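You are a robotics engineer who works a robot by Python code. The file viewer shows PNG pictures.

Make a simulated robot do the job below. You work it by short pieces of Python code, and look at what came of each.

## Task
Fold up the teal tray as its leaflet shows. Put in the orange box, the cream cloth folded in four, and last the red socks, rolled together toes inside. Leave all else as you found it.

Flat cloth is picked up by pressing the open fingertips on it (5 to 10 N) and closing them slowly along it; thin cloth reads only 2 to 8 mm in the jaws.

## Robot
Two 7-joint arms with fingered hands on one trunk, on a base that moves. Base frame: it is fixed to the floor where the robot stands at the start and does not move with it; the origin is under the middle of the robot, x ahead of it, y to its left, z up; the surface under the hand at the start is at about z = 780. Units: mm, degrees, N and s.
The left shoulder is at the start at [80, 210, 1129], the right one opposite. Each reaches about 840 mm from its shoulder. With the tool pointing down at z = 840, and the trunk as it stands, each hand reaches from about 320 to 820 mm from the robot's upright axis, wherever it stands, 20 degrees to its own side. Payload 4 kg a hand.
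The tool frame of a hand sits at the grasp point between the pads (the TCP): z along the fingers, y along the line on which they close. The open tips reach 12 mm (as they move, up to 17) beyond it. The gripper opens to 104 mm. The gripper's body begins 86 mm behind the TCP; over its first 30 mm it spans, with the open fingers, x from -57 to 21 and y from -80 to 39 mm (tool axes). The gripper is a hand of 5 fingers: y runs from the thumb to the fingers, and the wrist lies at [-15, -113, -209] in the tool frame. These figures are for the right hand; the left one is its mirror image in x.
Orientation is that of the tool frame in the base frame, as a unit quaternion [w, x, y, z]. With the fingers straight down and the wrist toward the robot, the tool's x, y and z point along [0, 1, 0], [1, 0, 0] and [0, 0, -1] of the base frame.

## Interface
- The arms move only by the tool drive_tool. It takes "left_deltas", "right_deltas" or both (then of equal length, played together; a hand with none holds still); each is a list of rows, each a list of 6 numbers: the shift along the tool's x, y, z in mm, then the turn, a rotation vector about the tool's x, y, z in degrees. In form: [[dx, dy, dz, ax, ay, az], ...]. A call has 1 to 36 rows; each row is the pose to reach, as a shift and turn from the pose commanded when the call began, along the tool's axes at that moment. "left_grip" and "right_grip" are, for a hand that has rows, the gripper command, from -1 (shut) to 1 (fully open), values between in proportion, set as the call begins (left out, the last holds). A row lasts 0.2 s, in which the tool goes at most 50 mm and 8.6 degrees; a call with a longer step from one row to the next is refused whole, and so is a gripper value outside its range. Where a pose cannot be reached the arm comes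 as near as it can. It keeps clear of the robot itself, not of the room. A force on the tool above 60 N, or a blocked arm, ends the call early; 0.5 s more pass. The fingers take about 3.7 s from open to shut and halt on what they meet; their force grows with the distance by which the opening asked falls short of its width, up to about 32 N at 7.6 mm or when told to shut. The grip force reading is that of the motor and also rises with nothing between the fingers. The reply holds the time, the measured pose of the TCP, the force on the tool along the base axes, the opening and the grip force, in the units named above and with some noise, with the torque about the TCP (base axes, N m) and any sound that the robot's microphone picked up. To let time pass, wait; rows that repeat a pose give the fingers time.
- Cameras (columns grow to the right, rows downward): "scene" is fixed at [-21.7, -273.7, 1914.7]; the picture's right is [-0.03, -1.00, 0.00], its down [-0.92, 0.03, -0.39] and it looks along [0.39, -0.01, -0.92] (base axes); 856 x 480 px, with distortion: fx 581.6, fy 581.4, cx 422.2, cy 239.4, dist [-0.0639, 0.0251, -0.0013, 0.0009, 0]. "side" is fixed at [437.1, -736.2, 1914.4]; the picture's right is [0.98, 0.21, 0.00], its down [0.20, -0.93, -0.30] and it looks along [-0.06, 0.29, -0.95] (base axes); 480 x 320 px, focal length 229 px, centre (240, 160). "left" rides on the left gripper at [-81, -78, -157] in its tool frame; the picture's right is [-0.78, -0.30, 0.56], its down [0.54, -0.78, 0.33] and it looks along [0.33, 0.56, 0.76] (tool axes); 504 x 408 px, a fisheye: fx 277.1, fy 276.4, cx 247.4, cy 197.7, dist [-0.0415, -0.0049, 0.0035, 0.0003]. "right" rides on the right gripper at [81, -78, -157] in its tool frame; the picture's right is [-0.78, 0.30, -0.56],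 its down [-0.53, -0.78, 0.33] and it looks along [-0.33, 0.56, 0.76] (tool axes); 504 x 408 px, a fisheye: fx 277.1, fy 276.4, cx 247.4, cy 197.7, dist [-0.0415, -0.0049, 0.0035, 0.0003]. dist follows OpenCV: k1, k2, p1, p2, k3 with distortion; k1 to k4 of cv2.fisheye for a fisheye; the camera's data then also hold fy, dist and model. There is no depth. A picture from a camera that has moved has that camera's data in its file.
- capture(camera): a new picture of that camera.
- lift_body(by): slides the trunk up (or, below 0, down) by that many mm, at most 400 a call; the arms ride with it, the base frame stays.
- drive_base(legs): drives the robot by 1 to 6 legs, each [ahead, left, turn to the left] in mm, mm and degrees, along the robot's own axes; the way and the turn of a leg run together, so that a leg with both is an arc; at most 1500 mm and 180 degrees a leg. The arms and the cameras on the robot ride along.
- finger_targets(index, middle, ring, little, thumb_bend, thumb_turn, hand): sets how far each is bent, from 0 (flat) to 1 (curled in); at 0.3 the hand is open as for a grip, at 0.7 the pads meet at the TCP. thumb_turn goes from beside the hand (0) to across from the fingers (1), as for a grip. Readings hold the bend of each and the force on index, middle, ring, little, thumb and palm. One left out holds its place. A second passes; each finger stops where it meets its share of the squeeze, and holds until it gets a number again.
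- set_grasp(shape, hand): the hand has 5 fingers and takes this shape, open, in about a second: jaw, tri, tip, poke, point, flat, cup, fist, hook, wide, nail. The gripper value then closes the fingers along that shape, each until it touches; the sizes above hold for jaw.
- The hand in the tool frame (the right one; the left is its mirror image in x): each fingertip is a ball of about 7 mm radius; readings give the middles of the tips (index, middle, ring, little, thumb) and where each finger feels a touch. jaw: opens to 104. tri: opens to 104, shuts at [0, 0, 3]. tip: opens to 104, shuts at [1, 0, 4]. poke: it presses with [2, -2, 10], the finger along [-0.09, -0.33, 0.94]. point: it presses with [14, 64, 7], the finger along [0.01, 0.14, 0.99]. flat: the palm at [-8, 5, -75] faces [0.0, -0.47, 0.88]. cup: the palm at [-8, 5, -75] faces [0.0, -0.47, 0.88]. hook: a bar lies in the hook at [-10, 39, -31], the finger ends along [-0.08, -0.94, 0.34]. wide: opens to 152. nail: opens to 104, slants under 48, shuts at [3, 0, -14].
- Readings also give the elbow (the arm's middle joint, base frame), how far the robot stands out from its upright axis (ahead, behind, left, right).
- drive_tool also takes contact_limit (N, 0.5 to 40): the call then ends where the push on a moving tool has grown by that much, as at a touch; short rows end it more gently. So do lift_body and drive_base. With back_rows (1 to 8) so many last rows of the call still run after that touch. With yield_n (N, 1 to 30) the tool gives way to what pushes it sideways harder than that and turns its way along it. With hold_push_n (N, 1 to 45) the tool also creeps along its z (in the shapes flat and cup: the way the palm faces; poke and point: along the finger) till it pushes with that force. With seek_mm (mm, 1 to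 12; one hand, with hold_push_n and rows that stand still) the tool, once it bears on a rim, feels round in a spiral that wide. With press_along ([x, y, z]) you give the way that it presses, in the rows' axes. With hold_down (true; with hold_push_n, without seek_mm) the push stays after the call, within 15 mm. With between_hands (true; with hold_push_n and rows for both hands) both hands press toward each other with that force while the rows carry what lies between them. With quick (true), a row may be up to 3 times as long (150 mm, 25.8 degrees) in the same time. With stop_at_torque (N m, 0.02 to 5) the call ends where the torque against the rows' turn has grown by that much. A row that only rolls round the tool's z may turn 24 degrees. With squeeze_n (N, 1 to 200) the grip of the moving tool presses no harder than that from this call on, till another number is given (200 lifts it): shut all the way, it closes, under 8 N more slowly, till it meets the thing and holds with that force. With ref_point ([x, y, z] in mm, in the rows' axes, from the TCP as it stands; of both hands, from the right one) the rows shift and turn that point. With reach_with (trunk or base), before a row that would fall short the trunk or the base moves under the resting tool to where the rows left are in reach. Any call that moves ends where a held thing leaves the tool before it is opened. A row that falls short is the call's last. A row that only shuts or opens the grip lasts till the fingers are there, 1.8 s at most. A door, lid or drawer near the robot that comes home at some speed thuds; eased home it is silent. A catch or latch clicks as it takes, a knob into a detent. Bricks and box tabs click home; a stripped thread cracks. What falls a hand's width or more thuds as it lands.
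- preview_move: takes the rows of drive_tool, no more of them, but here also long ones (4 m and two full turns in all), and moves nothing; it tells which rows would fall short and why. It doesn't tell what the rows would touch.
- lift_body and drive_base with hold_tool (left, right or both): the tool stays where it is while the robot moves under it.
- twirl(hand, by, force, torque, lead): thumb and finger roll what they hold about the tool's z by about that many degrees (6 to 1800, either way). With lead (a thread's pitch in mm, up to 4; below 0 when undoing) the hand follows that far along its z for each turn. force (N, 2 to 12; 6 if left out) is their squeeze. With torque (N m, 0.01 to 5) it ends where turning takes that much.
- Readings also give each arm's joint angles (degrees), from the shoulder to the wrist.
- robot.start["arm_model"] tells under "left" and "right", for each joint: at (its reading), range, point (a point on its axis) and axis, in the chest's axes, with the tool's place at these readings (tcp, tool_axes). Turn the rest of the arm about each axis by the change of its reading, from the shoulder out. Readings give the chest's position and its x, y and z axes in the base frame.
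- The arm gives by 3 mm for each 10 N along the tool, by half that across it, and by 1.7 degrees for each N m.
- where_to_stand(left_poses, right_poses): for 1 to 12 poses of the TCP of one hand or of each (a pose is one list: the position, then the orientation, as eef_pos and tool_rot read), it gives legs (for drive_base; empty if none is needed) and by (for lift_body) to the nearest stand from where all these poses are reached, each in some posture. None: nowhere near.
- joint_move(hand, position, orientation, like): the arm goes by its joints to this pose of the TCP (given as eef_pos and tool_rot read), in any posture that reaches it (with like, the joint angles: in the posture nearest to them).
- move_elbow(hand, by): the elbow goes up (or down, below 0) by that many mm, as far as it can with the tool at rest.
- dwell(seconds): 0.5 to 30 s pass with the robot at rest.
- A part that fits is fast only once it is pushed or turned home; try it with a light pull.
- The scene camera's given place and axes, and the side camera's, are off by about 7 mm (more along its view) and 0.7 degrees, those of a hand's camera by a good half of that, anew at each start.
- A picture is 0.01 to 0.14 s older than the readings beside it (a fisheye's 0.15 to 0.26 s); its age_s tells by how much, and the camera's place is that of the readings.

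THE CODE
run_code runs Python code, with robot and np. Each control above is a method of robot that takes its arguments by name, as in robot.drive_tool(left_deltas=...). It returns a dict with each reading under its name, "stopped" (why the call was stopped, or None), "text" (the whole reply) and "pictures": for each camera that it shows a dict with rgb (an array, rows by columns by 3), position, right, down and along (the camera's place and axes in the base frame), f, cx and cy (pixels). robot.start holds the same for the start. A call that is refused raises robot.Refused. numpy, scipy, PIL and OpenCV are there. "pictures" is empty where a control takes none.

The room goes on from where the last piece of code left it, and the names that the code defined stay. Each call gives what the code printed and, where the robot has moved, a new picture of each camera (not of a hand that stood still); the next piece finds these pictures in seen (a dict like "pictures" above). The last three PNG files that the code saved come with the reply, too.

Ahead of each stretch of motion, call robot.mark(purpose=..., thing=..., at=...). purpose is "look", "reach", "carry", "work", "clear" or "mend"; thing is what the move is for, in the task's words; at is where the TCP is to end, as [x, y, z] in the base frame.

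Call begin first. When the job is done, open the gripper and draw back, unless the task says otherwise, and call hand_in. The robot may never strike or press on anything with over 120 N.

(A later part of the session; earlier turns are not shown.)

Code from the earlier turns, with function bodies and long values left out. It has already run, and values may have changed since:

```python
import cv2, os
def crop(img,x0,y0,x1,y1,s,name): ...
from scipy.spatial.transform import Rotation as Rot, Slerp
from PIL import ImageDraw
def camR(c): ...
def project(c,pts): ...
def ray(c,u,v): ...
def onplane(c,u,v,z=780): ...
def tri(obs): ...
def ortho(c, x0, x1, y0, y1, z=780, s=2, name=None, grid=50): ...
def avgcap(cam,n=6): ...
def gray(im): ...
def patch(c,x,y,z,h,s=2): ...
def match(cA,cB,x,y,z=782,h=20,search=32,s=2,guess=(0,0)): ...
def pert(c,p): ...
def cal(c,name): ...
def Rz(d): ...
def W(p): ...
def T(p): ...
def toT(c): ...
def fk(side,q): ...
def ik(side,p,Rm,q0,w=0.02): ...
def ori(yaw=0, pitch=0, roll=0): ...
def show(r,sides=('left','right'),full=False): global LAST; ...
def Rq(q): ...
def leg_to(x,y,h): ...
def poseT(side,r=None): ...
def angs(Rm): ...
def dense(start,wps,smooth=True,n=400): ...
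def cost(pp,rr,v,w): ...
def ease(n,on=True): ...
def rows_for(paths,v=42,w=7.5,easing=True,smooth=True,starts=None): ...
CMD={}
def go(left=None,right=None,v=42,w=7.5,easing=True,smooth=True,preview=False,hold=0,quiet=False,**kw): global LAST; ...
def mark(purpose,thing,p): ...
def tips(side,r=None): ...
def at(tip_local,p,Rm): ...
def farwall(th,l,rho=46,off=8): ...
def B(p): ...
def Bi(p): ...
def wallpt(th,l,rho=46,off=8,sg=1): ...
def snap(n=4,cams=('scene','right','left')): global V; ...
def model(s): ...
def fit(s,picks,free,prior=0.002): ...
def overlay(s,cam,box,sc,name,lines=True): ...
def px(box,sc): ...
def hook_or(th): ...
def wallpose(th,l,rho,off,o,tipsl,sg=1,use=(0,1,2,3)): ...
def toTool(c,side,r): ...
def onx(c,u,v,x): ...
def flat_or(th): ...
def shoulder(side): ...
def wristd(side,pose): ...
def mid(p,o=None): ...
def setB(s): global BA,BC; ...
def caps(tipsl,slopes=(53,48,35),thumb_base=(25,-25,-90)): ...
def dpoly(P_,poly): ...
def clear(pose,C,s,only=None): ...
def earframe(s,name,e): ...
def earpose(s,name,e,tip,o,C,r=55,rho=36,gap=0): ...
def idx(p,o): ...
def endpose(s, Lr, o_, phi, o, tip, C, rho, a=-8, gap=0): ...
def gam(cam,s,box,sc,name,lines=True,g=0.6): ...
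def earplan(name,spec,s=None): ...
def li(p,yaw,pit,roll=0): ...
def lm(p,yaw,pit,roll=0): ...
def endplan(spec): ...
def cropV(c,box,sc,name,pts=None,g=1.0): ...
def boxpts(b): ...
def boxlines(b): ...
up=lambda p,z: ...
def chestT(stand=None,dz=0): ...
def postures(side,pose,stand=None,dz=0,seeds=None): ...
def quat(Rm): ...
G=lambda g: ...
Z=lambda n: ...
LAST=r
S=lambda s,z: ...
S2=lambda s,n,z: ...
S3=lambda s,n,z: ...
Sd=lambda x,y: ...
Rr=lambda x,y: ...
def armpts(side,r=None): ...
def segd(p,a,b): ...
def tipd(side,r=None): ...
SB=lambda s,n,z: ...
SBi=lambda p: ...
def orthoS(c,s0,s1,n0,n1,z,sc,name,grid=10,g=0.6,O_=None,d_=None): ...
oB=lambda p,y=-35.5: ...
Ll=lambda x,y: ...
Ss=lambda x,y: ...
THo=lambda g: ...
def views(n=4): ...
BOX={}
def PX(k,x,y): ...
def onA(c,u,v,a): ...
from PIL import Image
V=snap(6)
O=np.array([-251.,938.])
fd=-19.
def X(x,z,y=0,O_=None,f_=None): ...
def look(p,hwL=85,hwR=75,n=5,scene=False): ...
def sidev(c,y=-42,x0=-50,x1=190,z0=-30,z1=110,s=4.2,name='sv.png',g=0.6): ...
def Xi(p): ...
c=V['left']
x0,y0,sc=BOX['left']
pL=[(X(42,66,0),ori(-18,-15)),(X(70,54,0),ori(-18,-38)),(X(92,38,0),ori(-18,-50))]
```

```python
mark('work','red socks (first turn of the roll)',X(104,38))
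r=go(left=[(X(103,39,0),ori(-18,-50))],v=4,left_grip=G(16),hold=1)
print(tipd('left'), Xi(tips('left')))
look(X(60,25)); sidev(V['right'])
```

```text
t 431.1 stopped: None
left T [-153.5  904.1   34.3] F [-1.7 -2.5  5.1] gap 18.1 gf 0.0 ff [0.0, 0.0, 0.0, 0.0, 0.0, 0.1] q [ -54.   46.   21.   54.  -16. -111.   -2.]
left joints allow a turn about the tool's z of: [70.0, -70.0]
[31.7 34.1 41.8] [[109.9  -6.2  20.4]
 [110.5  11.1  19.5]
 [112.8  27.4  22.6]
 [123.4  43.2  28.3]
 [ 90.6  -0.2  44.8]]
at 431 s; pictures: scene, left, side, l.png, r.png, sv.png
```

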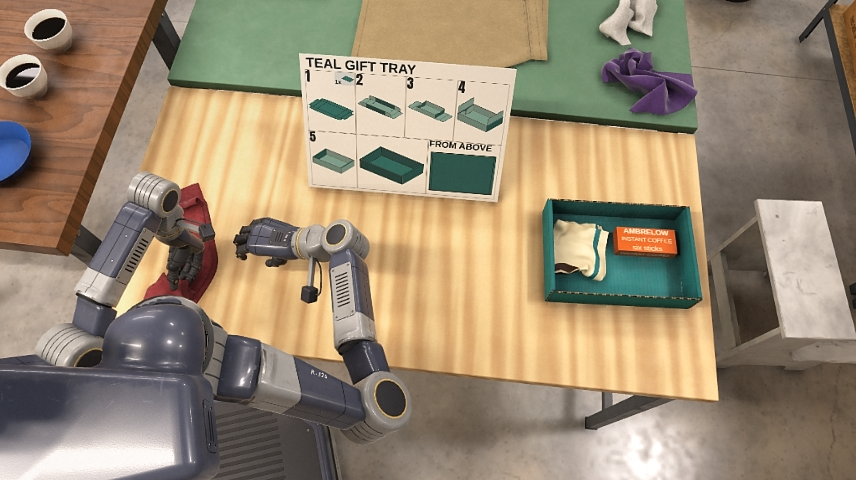

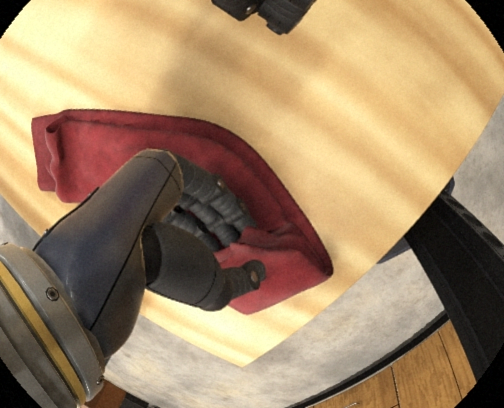

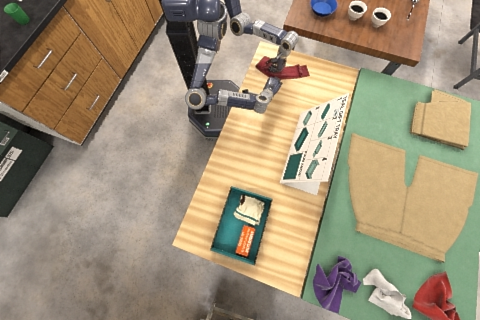

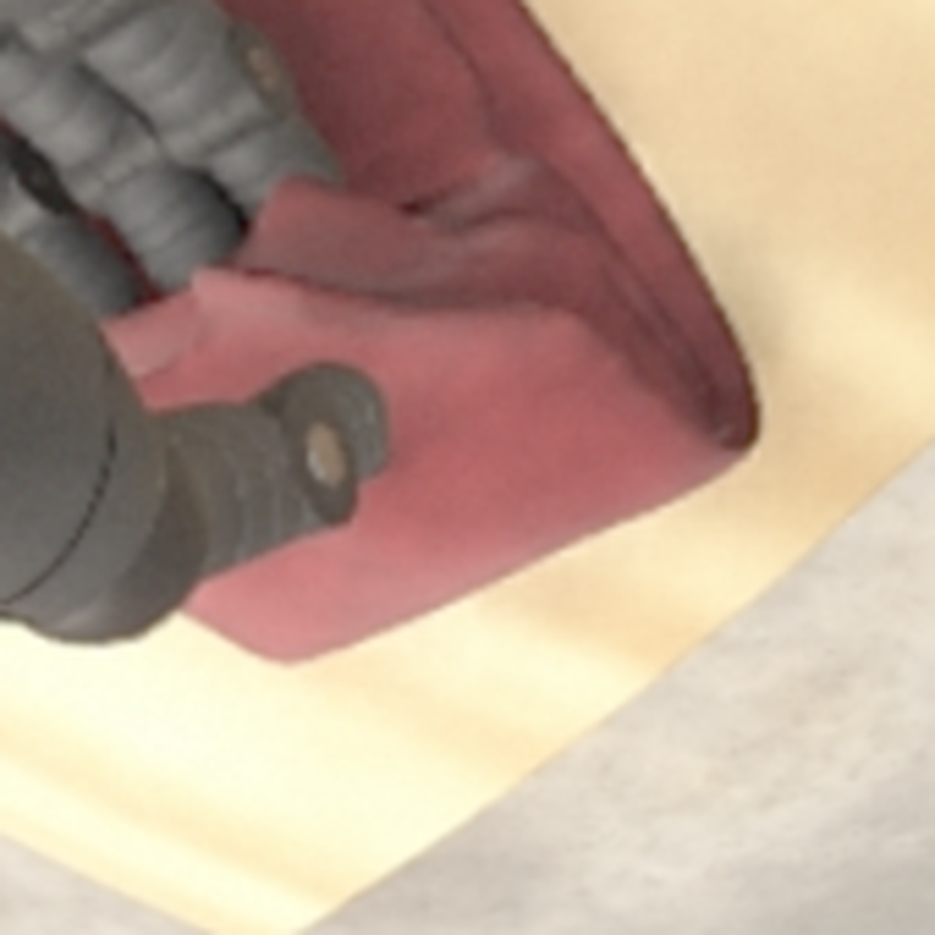

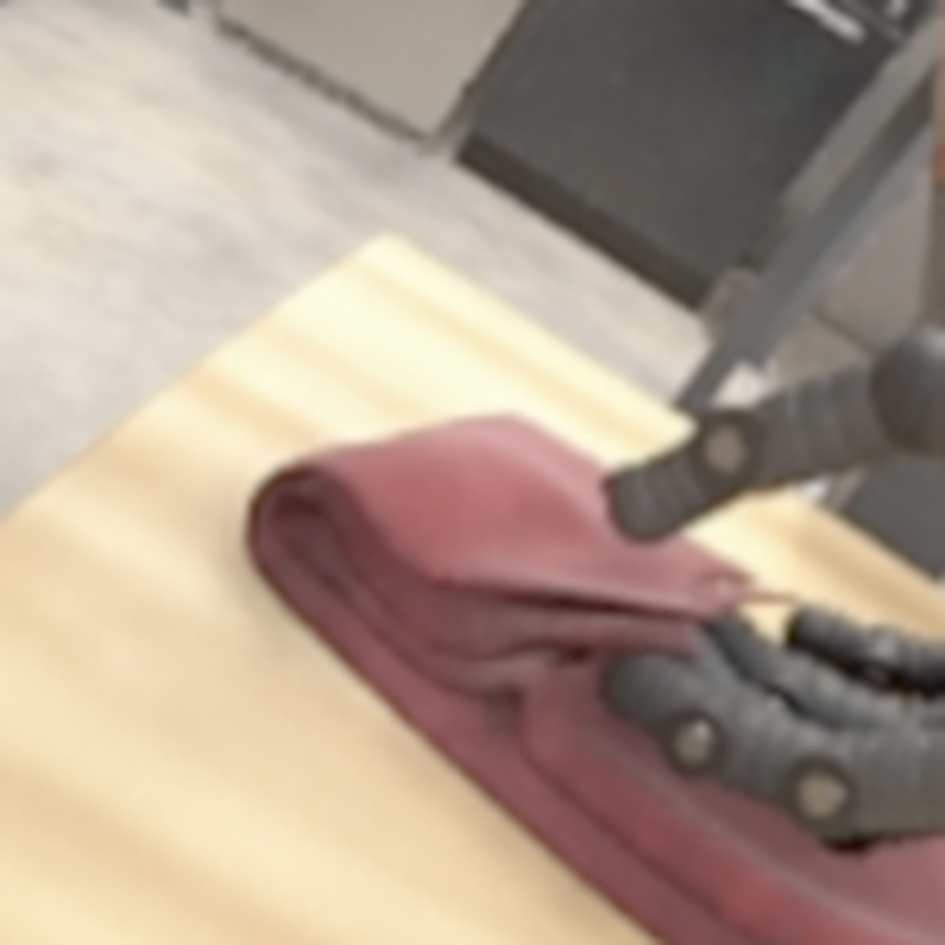

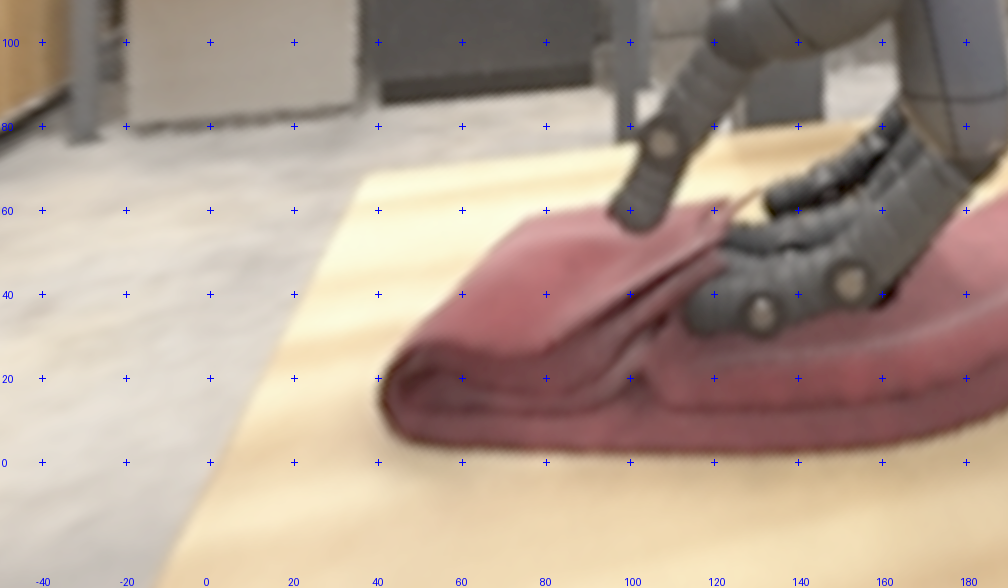

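```python
mark('reach','curl of the red socks',X(70,55,2))
pL=[(X(118,46,0),ori(-18,-48)),(X(112,62,1),ori(-18,-30)),(X(74,58,2),ori(-18,2))]
r=go(left=pL,left_grip=G(62))
print(Xi(tips('left')))
look(X(70,15)); sidev(V['right'])
ortho(V['left'],-260,-80,830,1010,z=18,s=5,name='o.png',grid=25)
```

```text
t 433.5 stopped: None
left T [-180.7  914.3   54.1] F [0.9 0.5 3.4] gap 60.4 gf 0.1 ff [0.0, 0.1, 0.0, 0.0, 0.1, 0.0] q [-69.   2.  21. 112.  -8. -76.  10.]
left joints allow a turn about the tool's z of: [220.0, -190.0]
[[112.4  -4.3  51.5]
 [111.7  12.2  51.4]
 [111.9  29.4  54.2]
 [114.   43.6  67.2]
 [ 34.8  -0.6  49.9]]
at 433 s; pictures: scene, left, side, r.png, sv.png, o.png
```

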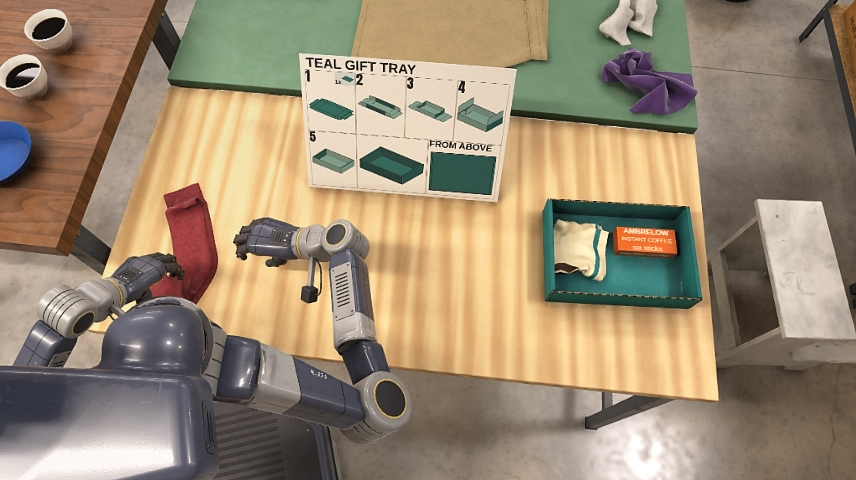

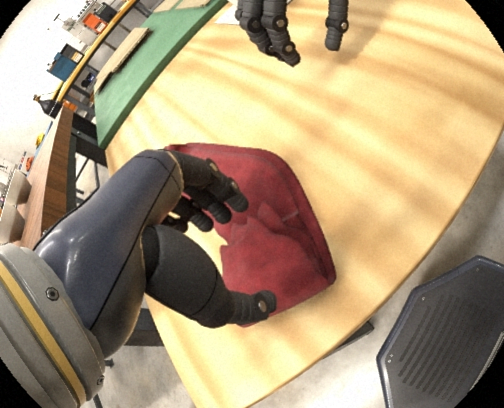

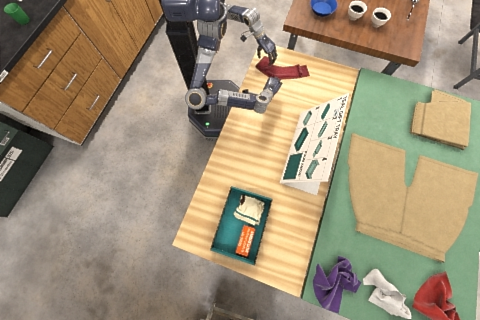

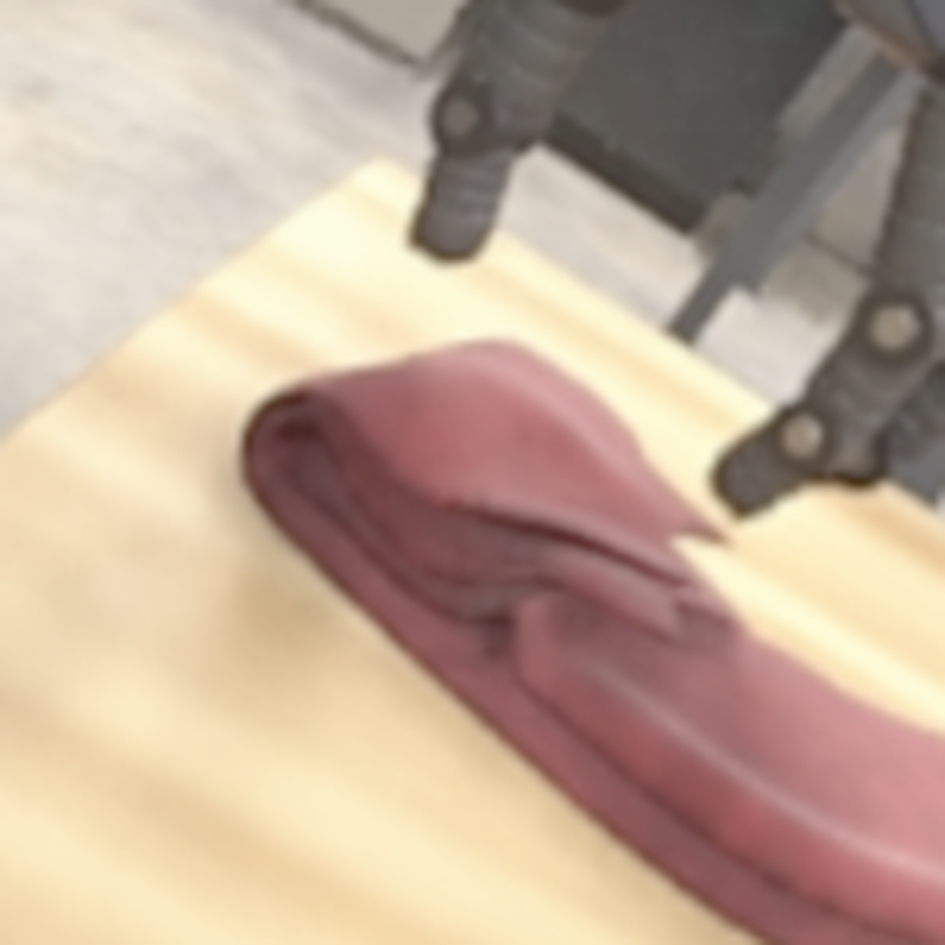

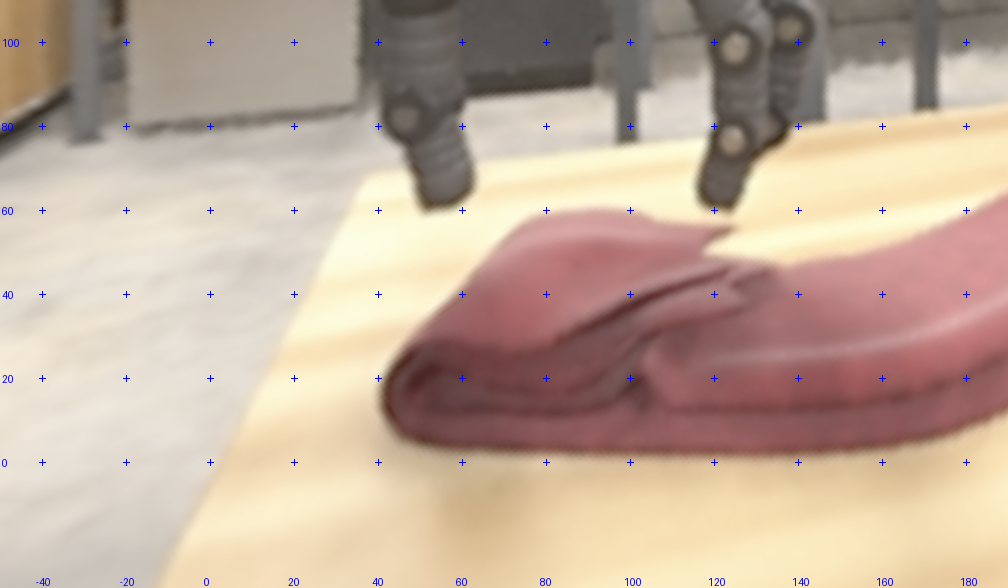

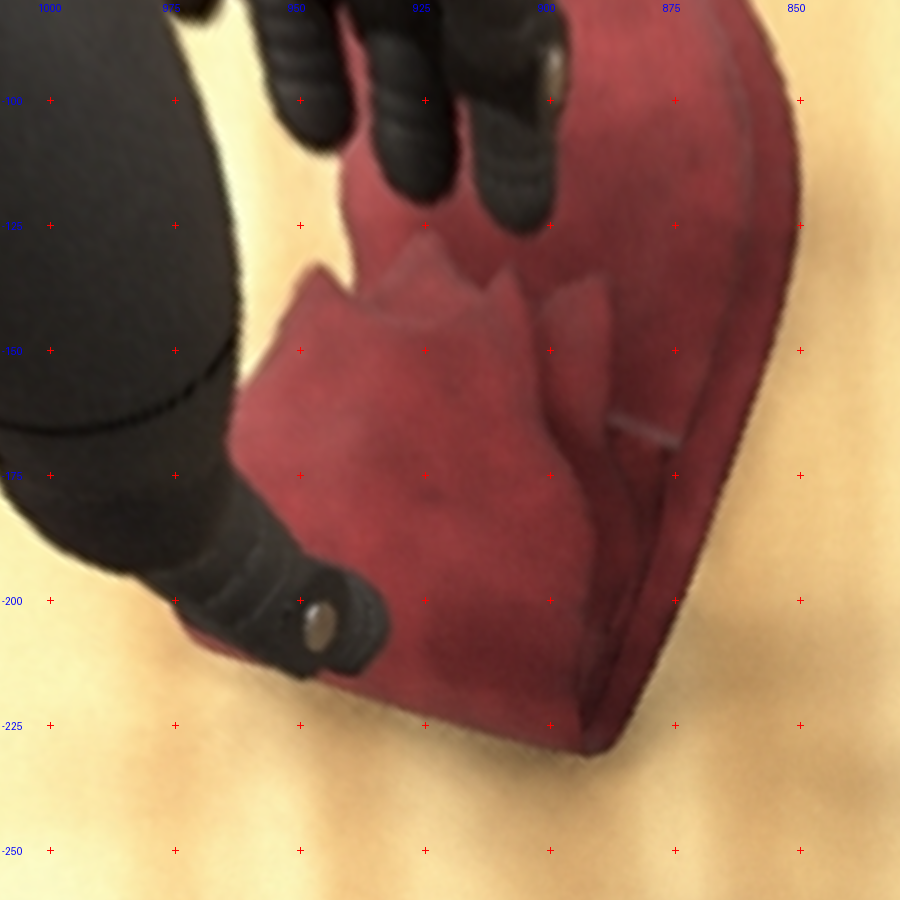

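```python
def PXk(k,x,y):
    x0,y0,sc=BOX[k]; return (V[k],x0+x/sc-.5,y0+y/sc-.5)
def fromO(a,l,z=18): 
    u,v=project(V['left'],np.array([[a,l,z]],float))[0]; return (V['left'],u,v)
for nm,(a,l),rp in [('B left',(-132.5,946.5),(740,544)),('B right',(-133,908),(697,584)),('A left',(-126,924.5),(732,611)),('A right',(-134.5,889.5),(678,638)),('B side r',(-183,892),(445,502)),('nose r',(-230,893),(252,425))]:
    p,e=tri([fromO(a,l),PXk('right',*rp)]); print(nm,np.round(p,1),np.round(e,1),Xi(p))
print(np.round(LAST['left_fingertips'],1))
```

```text
B left [-131.2  947.    17.5] [0.7 0.7] [[110.3  47.5  17.5]]
B right [-138.9  906.2   24.6] [0.5 0.5] [[116.3   6.4  24.6]]
A left [-126.4  924.5   15.9] [1.7 1.7] [[122.2  27.8  15.9]]
A right [-138.5  888.7   22. ] [0.7 0.7] [[122.4 -10.   22. ]]
B side r [-186.3  891.    20.1] [1.9 1.9] [[ 76.5 -23.4  20.1]]
nose r [-227.3  894.6    9.7] [0.3 0.3] [[ 36.6 -33.3   9.7]]
[[ -5.6  38.    3.7]
 [ 10.9  37.7   3.8]
 [ 28.1  38.3   1.1]
 [ 42.3  41.1 -11.8]
 [ -0.2 -39.5   3.1]]
at 433 s; pictures: none, as the robot has not moved
```

```python
FLo=lambda g: np.array([2.6,7.2+g*0.505,3.8])   # mean of left index/middle tip, tool frame
DZ=3.8
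def onF(x,z,y,g,yaw,pitch): return at(FLo(g),X(x,z+DZ,y),ori(yaw,pitch))
mark('reach','curl of the red socks',X(64,20,12))
r=go(left=[onF(106,36,15,65,-15,3),onF(105,17,16,65,-15,3)],v=14,left_grip=G(66),hold=1)
print(Xi(tips('left')))
look(X(70,15)); sidev(V['right'])
```

```text
t 434.3 stopped: None
left T [-186.4  926.4   18.4] F [-2.   0.2  6. ] gap 64.0 gf 0.1 ff [0.0, 0.0, 0.0, 0.0, 0.1, 0.0] q [-69.  -4.  19. 110.  -9. -68.  16.]
left joints allow a turn about the tool's z of: [230.0, -190.0]
[[105.6   6.6  16. ]
 [104.2  24.1  16.8]
 [103.2  40.   19.6]
 [104.1  56.2  32.7]
 [ 24.5   6.2  13. ]]
at 435 s; pictures: scene, left, side, l.png, r.png, sv.png
```

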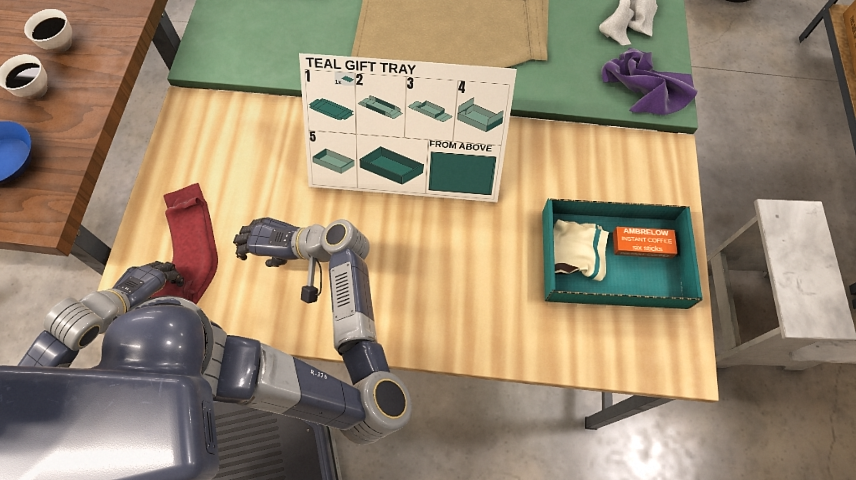

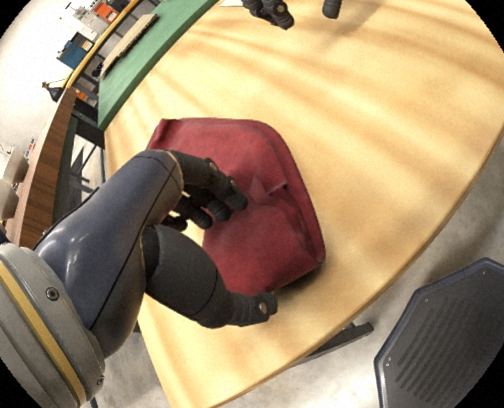

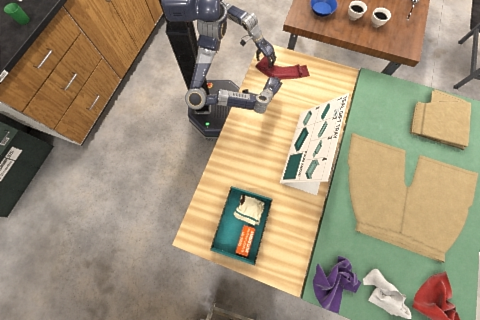

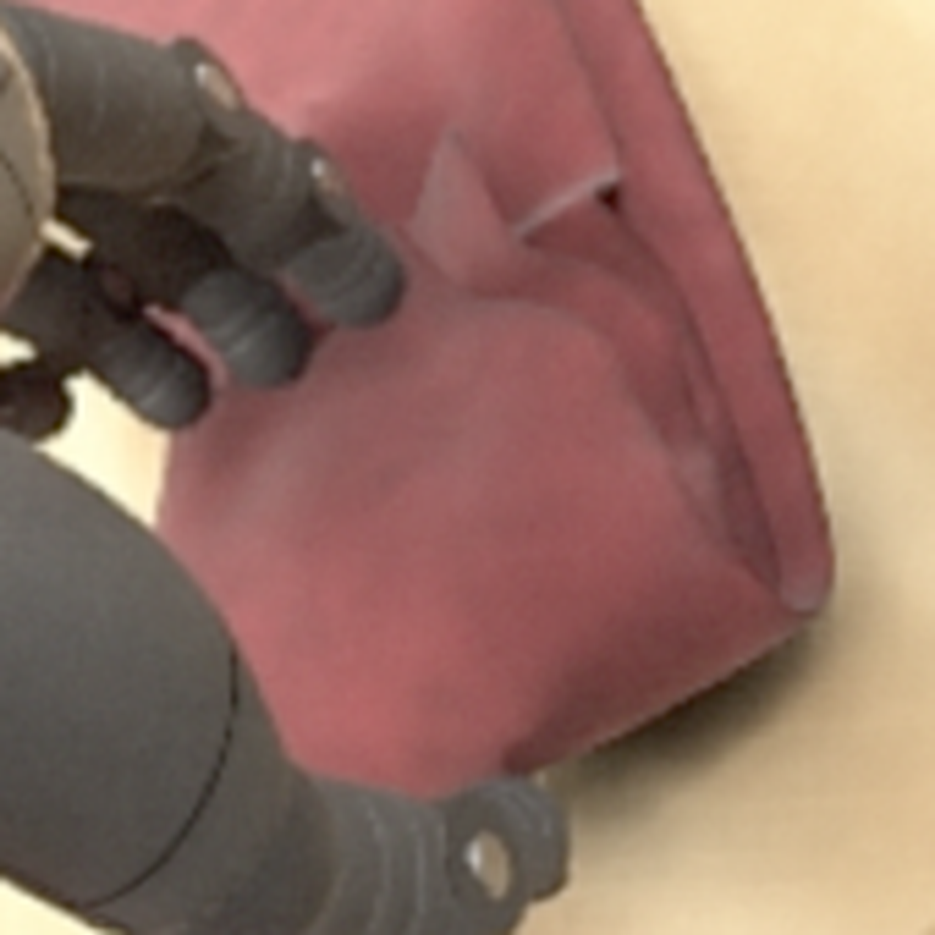

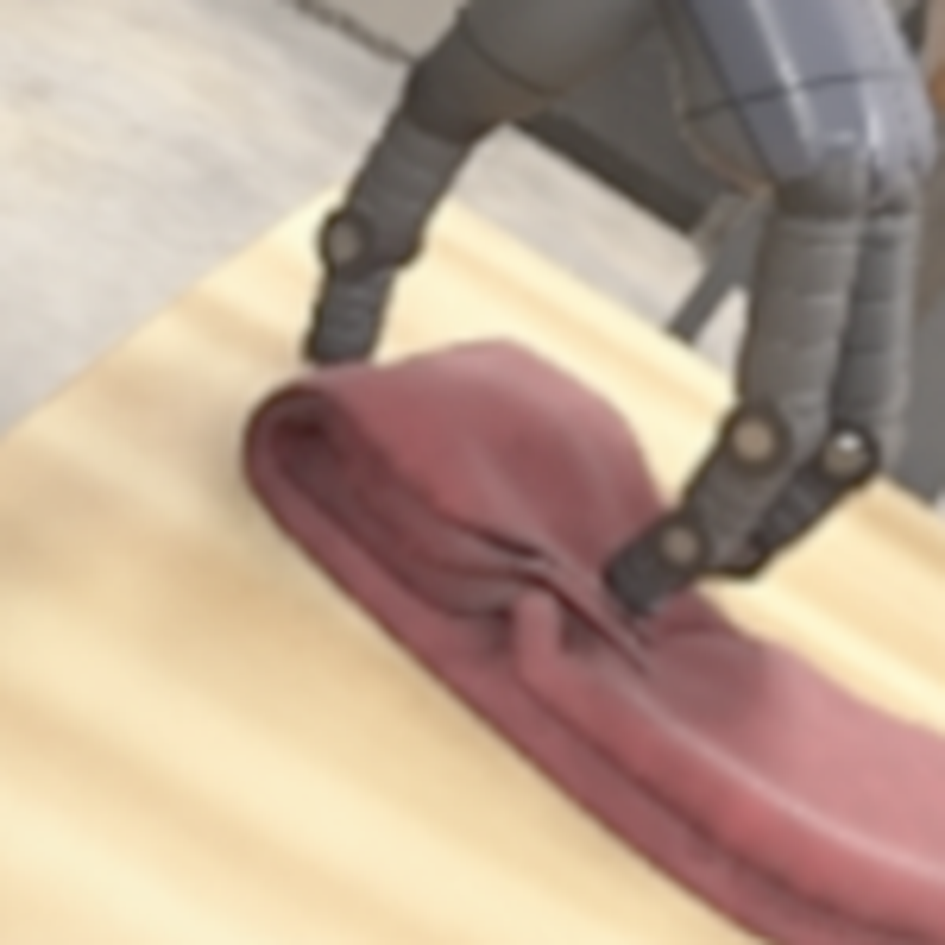

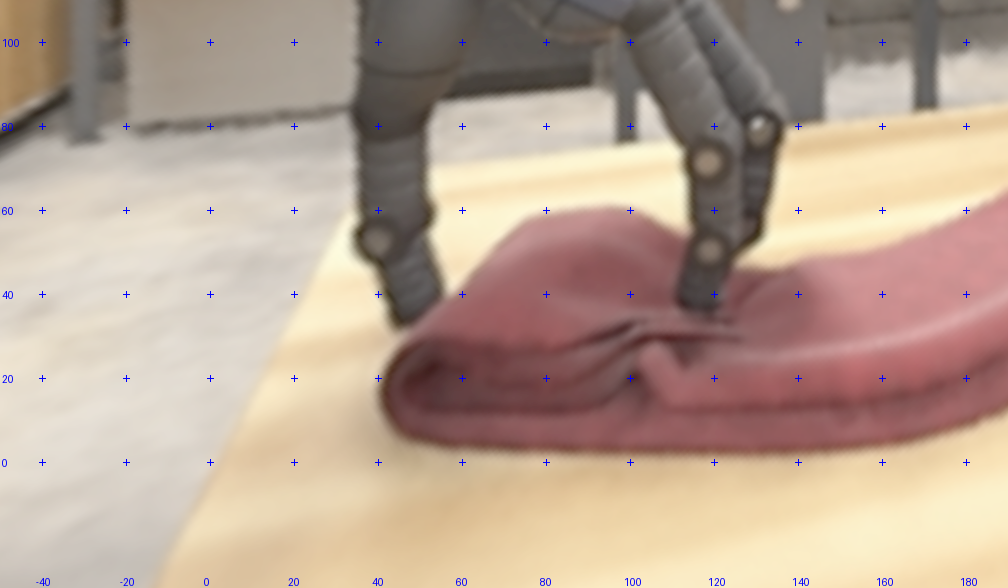

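```python
def goN(side,poses,preview=False,**kw):
    st=CMD.get(side) or poseT(side)
    rows=[[round(float(x),2) for x in np.r_[st[1].T@(p-st[0]),np.degrees(Rot.from_matrix(st[1].T@Rm).as_rotvec())]] for p,Rm in poses]
    if preview:
        r=robot.preview_move(**{side+'_deltas':rows}); print(r['text']); return r
    r=robot.drive_tool(**{side+'_deltas':rows},**kw)
    if r['stopped'] is None and np.linalg.norm(poseT(side,r)[0]-poses[-1][0])<7: CMD[side]=(np.array(poses[-1][0],float),poses[-1][1])
    else: CMD.pop(side,None)
    show(r,(side,)); return r
mark('work','red socks (second turn of the roll)',X(82,25,12))
ps=[onF(105,17.5,16,g,-15,p) for g,p in zip(np.linspace(65,33,7)[1:],[2,-1,-4,-8,-13,-18])]
r=goN('left',ps,left_grip=G(33))
print(Xi(tips('left')))
look(X(80,20)); sidev(V['right'])
```

```text
t 436.2 stopped: None
left T [-168.2  922.    28.3] F [ 1.  -2.2  0.9] gap 21.6 gf 2.2 ff [0.0, 0.1, 0.0, 0.0, 0.0, 0.0] q [-63.  19.  22.  96.  -9. -94.   3.]
left joints allow a turn about the tool's z of: [150.0, -140.0]
[[97.7  6.6 19.9]
 [98.6 24.8 19.4]
 [94.2 40.7 24.8]
 [99.8 56.  35. ]
 [69.1  9.8 30.8]]
at 436 s; pictures: scene, left, side, l.png, r.png, sv.png
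```

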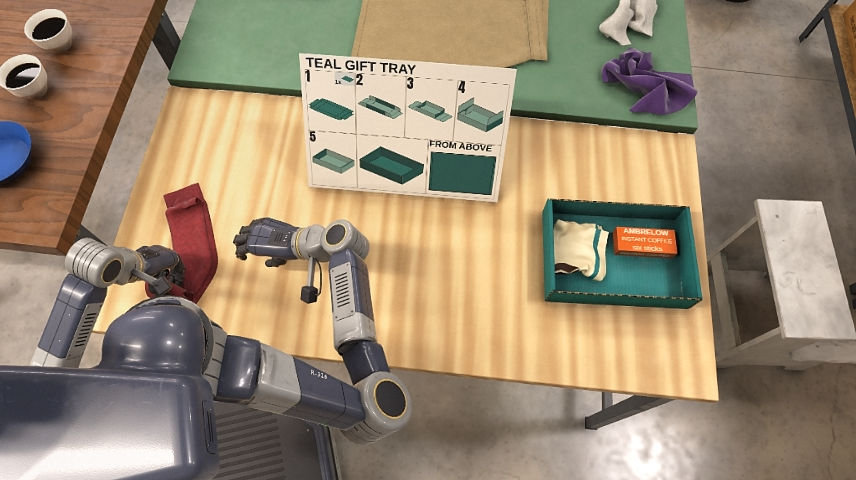

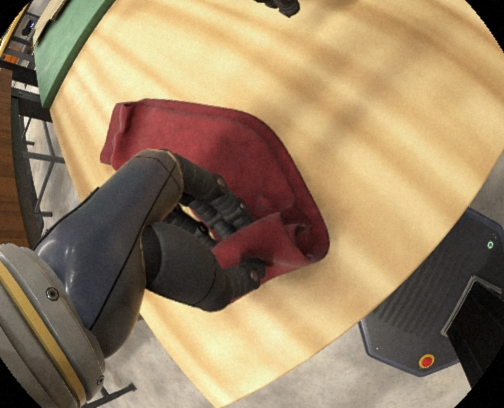

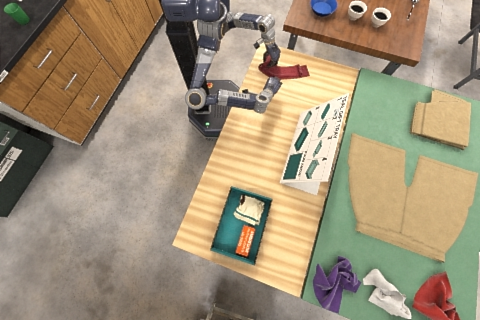

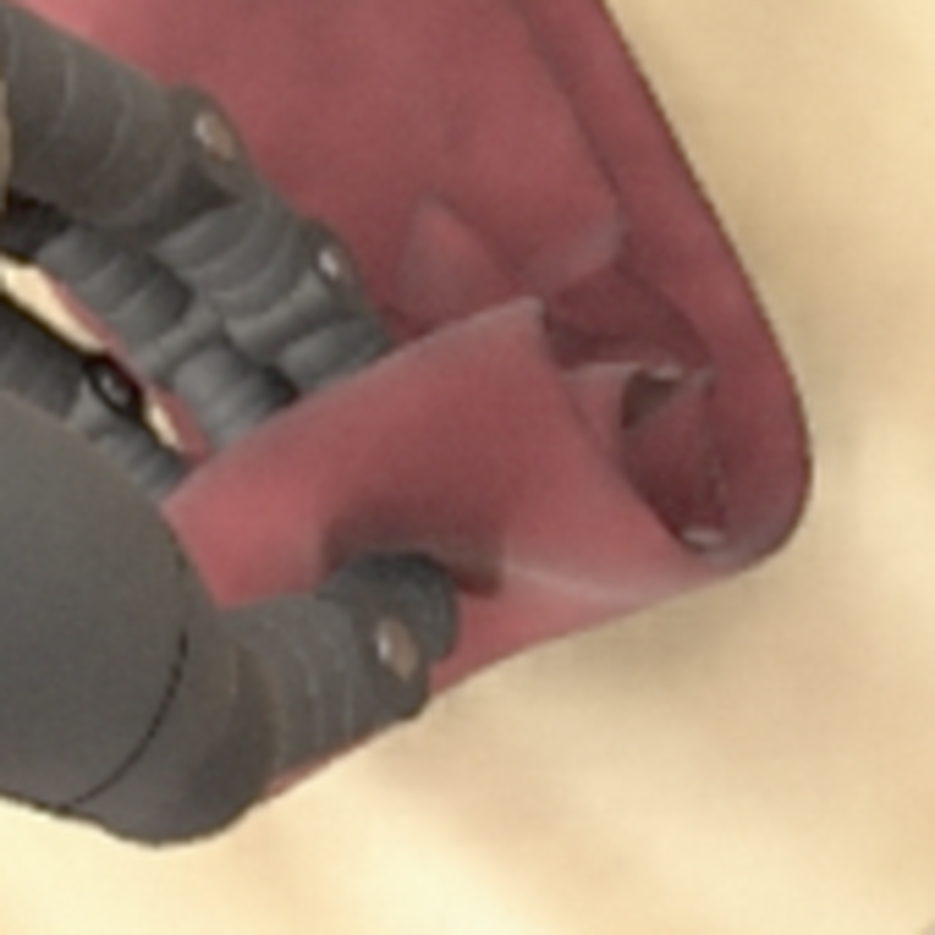

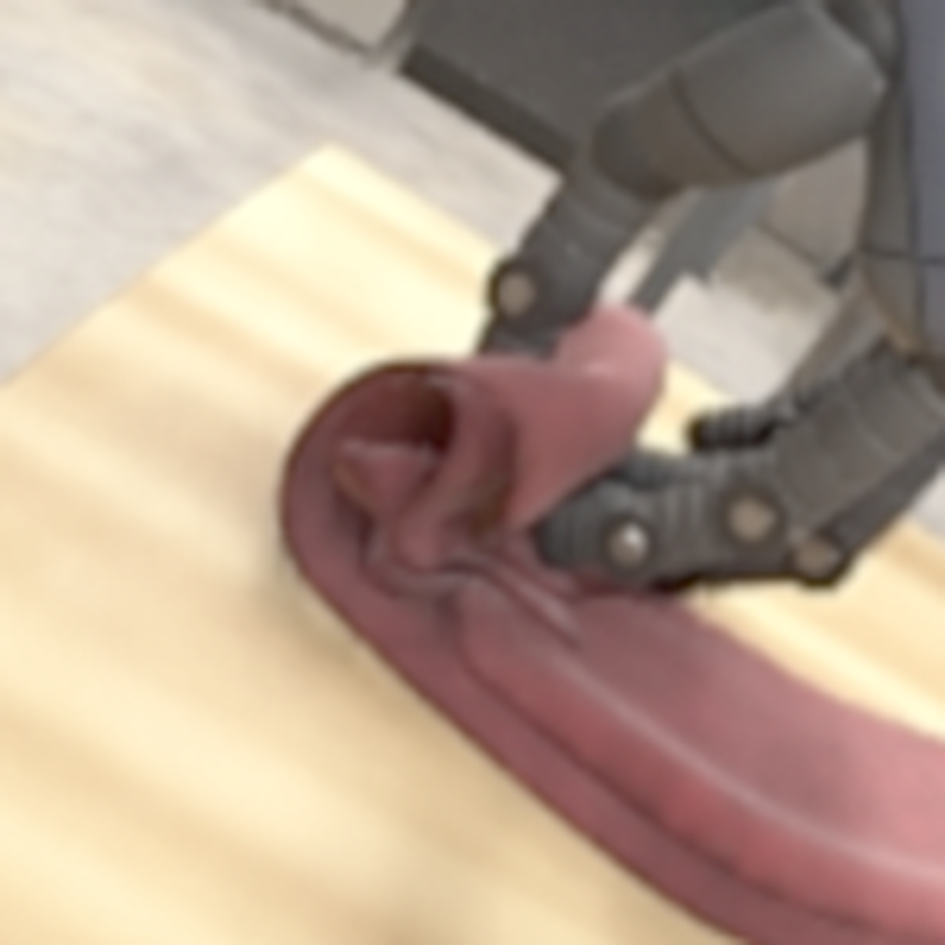

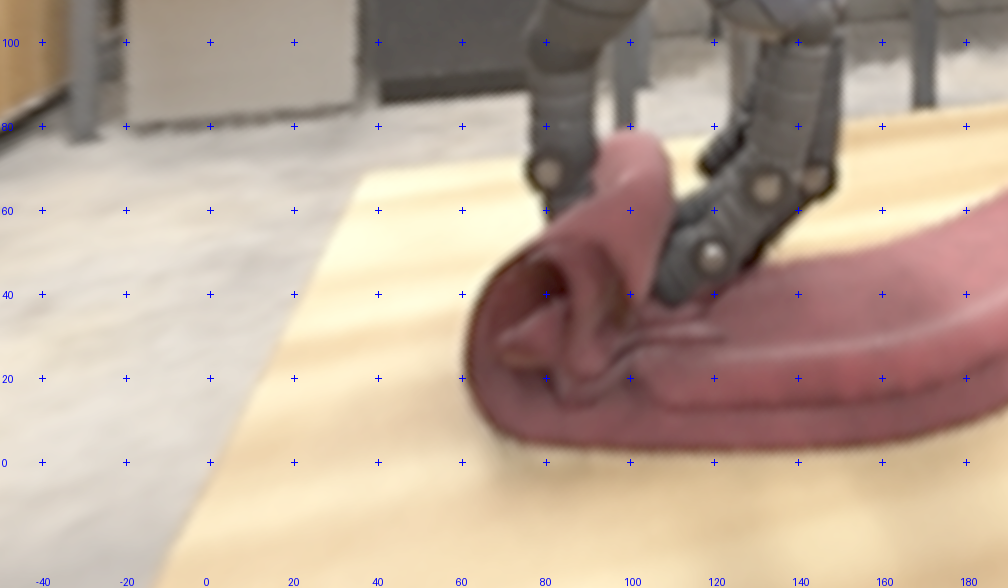

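```python
p0,R0=CMD['left']
mark('work','red socks (second turn of the roll)',X(88,55,10))
r=go(left=[(X(86,31,13),ori(-15,-20))],v=1.2,w=1,left_grip=-1,squeeze_n=12,hold=2)
print(Xi(tips('left')),tipd('left'))
if tipd('left')[:2].max()>14.5:
    r=go(left=[(X(86,45,11),ori(-15,-22)),(X(88,60,8),ori(-15,-26))],v=10)
    print(Xi(tips('left')),tipd('left'))
look(X(80,30)); sidev(V['right'])
```

```text
t 437.9 stopped: None
left T [-165.8  921.4   27.1] F [-0.1 -0.7  3.7] gap 10.7 gf 12.1 ff [0.0, 0.1, 0.0, 0.0, 0.1, 0.1] q [-62.  20.  22.  94.  -9. -96.   3.]
left joints allow a turn about the tool's z of: [140.0, -130.0]
[[95.3  6.9 19.4]
 [94.8 23.7 20.5]
 [91.8 41.  24.5]
 [96.3 56.  35.3]
 [77.5 11.1 29.2]] [20.8 23.1 33.5]
t 438.9 stopped: None
left T [-164.9  916.1   55.8] F [1.3 0.6 1.2] gap 8.7 gf 12.7 ff [0.0, 0.1, 0.0, 0.1, 0.0, 0.0] q [ -62.   28.   24.   90.  -13. -105.    0.]
left joints allow a turn about the tool's z of: [120.0, -110.0]
[[97.   2.1 47.2]
 [95.  17.6 48.5]
 [91.3 35.1 53.3]
 [97.5 51.3 63.5]
 [79.4  5.5 58.5]] [21.2 22.  32.3]
at 439 s; pictures: scene, left, side, l.png, r.png, sv.png
```

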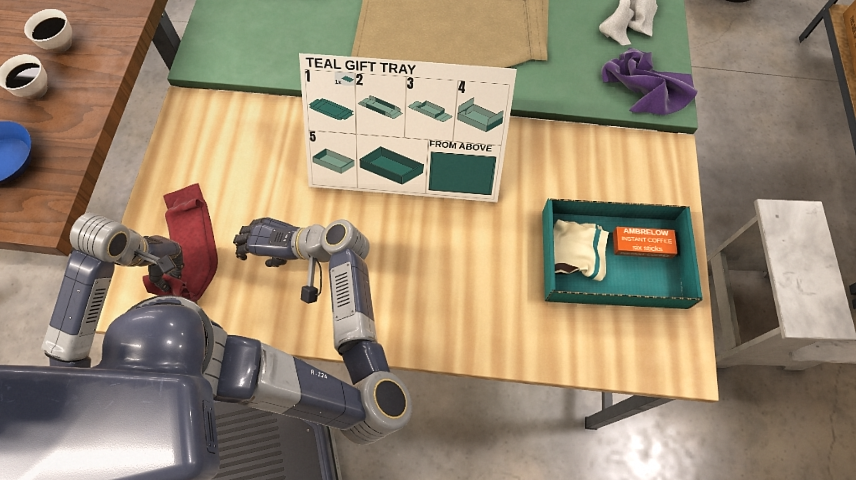

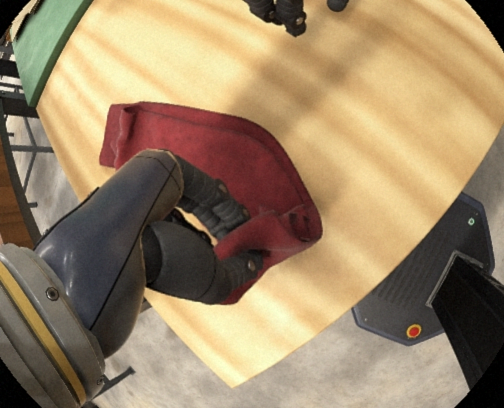

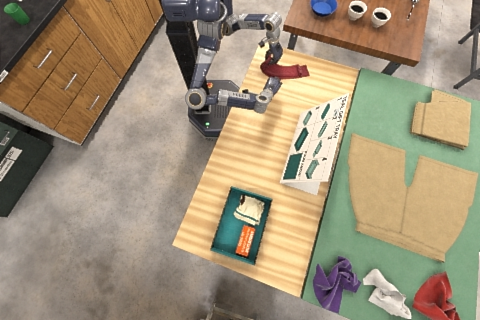

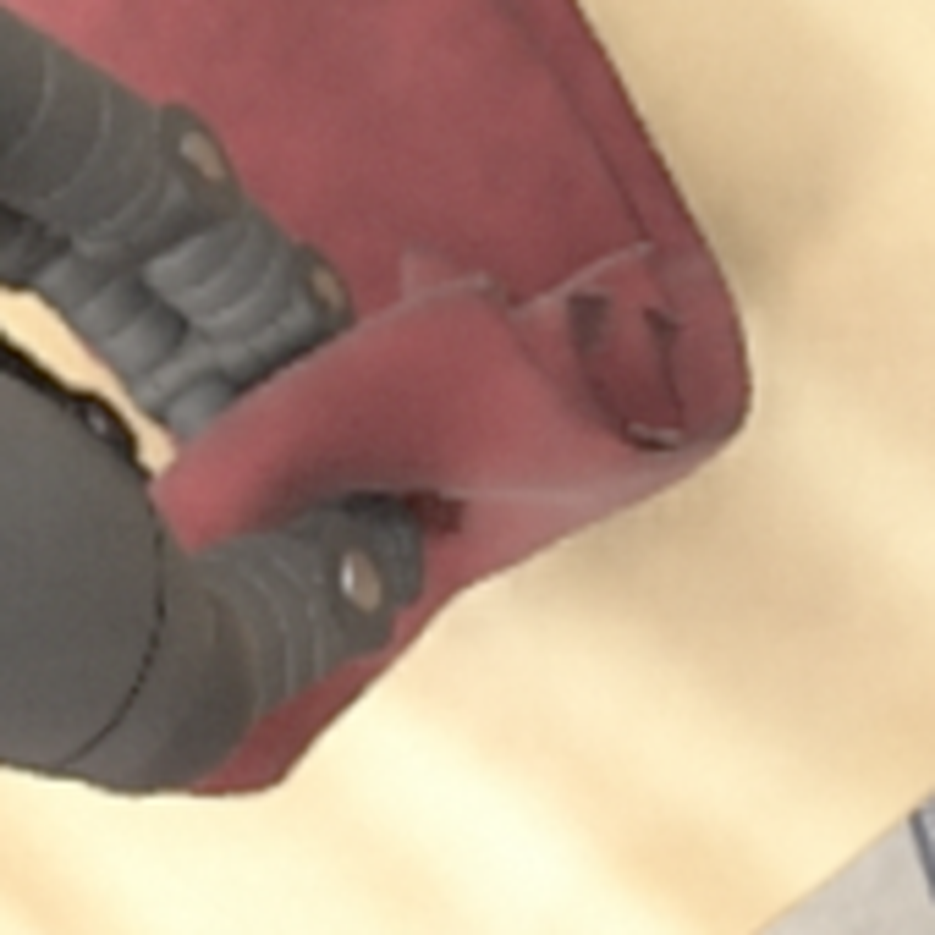

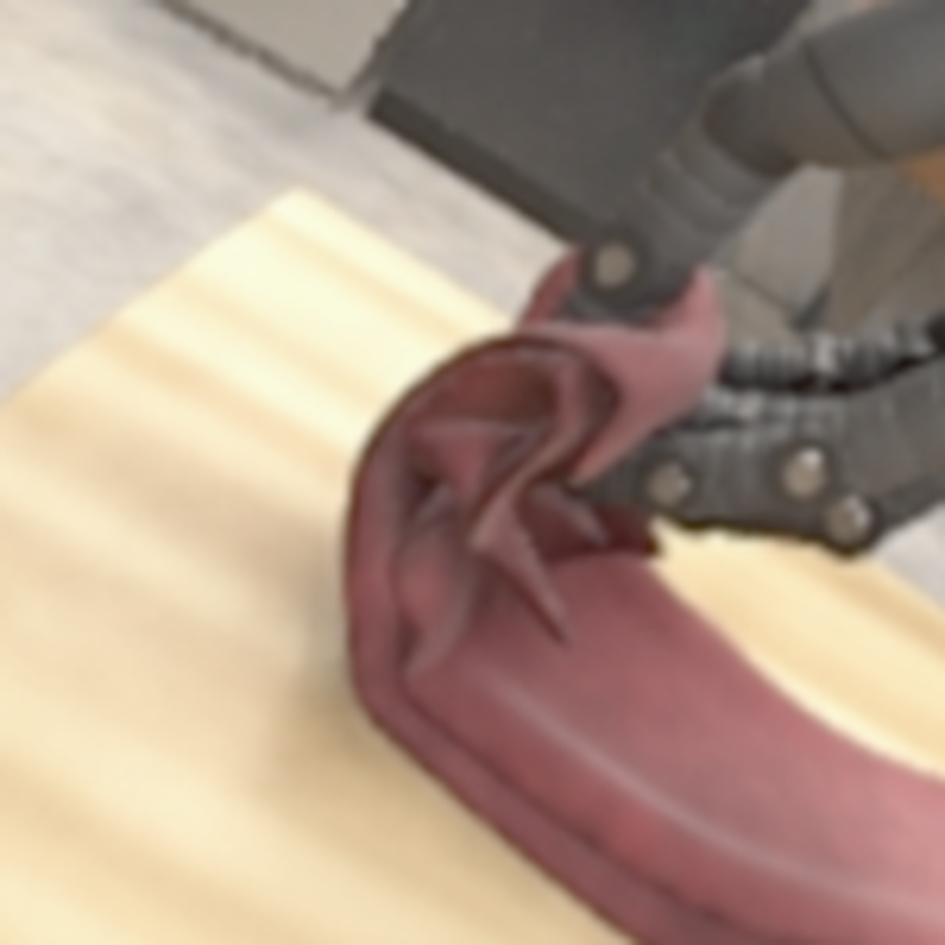

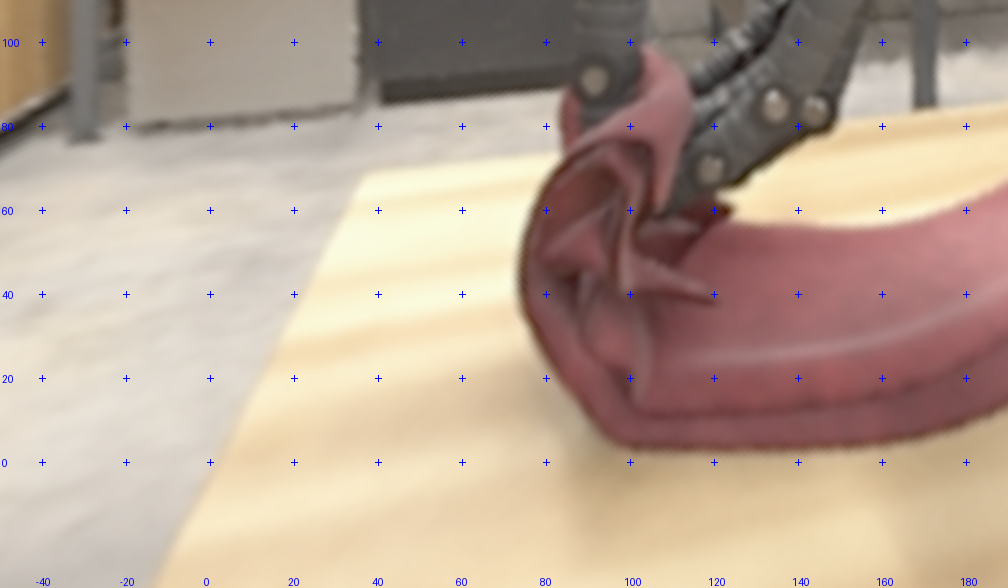

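```python
pL=[(X(96,54,6),ori(-14,-42)),(X(110,42,5),ori(-13,-53)),(X(124,37,5),ori(-12,-55))]
r=go(left=pL,preview=True)
if 'every row' in r['text']:
    mark('work','red socks (second turn of the roll)',pL[-1][0])
    r=go(left=pL,v=12,w=6)
    print(Xi(tips('left')),tipd('left'))
    look(X(105,25)); sidev(V['right'],x0=20,x1=260)
```

```text
6 rows; every row is in reach
left fingertips at the last pose, as now bent (base frame): [[405.0, 192.0, 801.0], [410.0, 207.0, 803.0], [417.0, 224.0, 808.0], [432.0, 234.0, 813.0], [397.0, 200.0, 819.0]]
t 440.8 stopped: None
left T [-132.3  902.8   32.8] F [-3.2 -2.1  4.5] gap 8.7 gf 11.8 ff [0.0, 0.1, 0.1, 0.0, 0.1, 0.1] q [ -49.   54.   23.   39.  -18. -108.    3.]
left joints allow a turn about the tool's z of: [50.0, -50.0]
[[126.3   0.4  22.5]
 [125.2  15.3  22.9]
 [123.3  33.   28.3]
 [132.7  50.   33.7]
 [117.2   3.4  39.6]] [19.6 22.  32.3]
at 441 s; pictures: scene, left, side, l.png, r.png, sv.png
```

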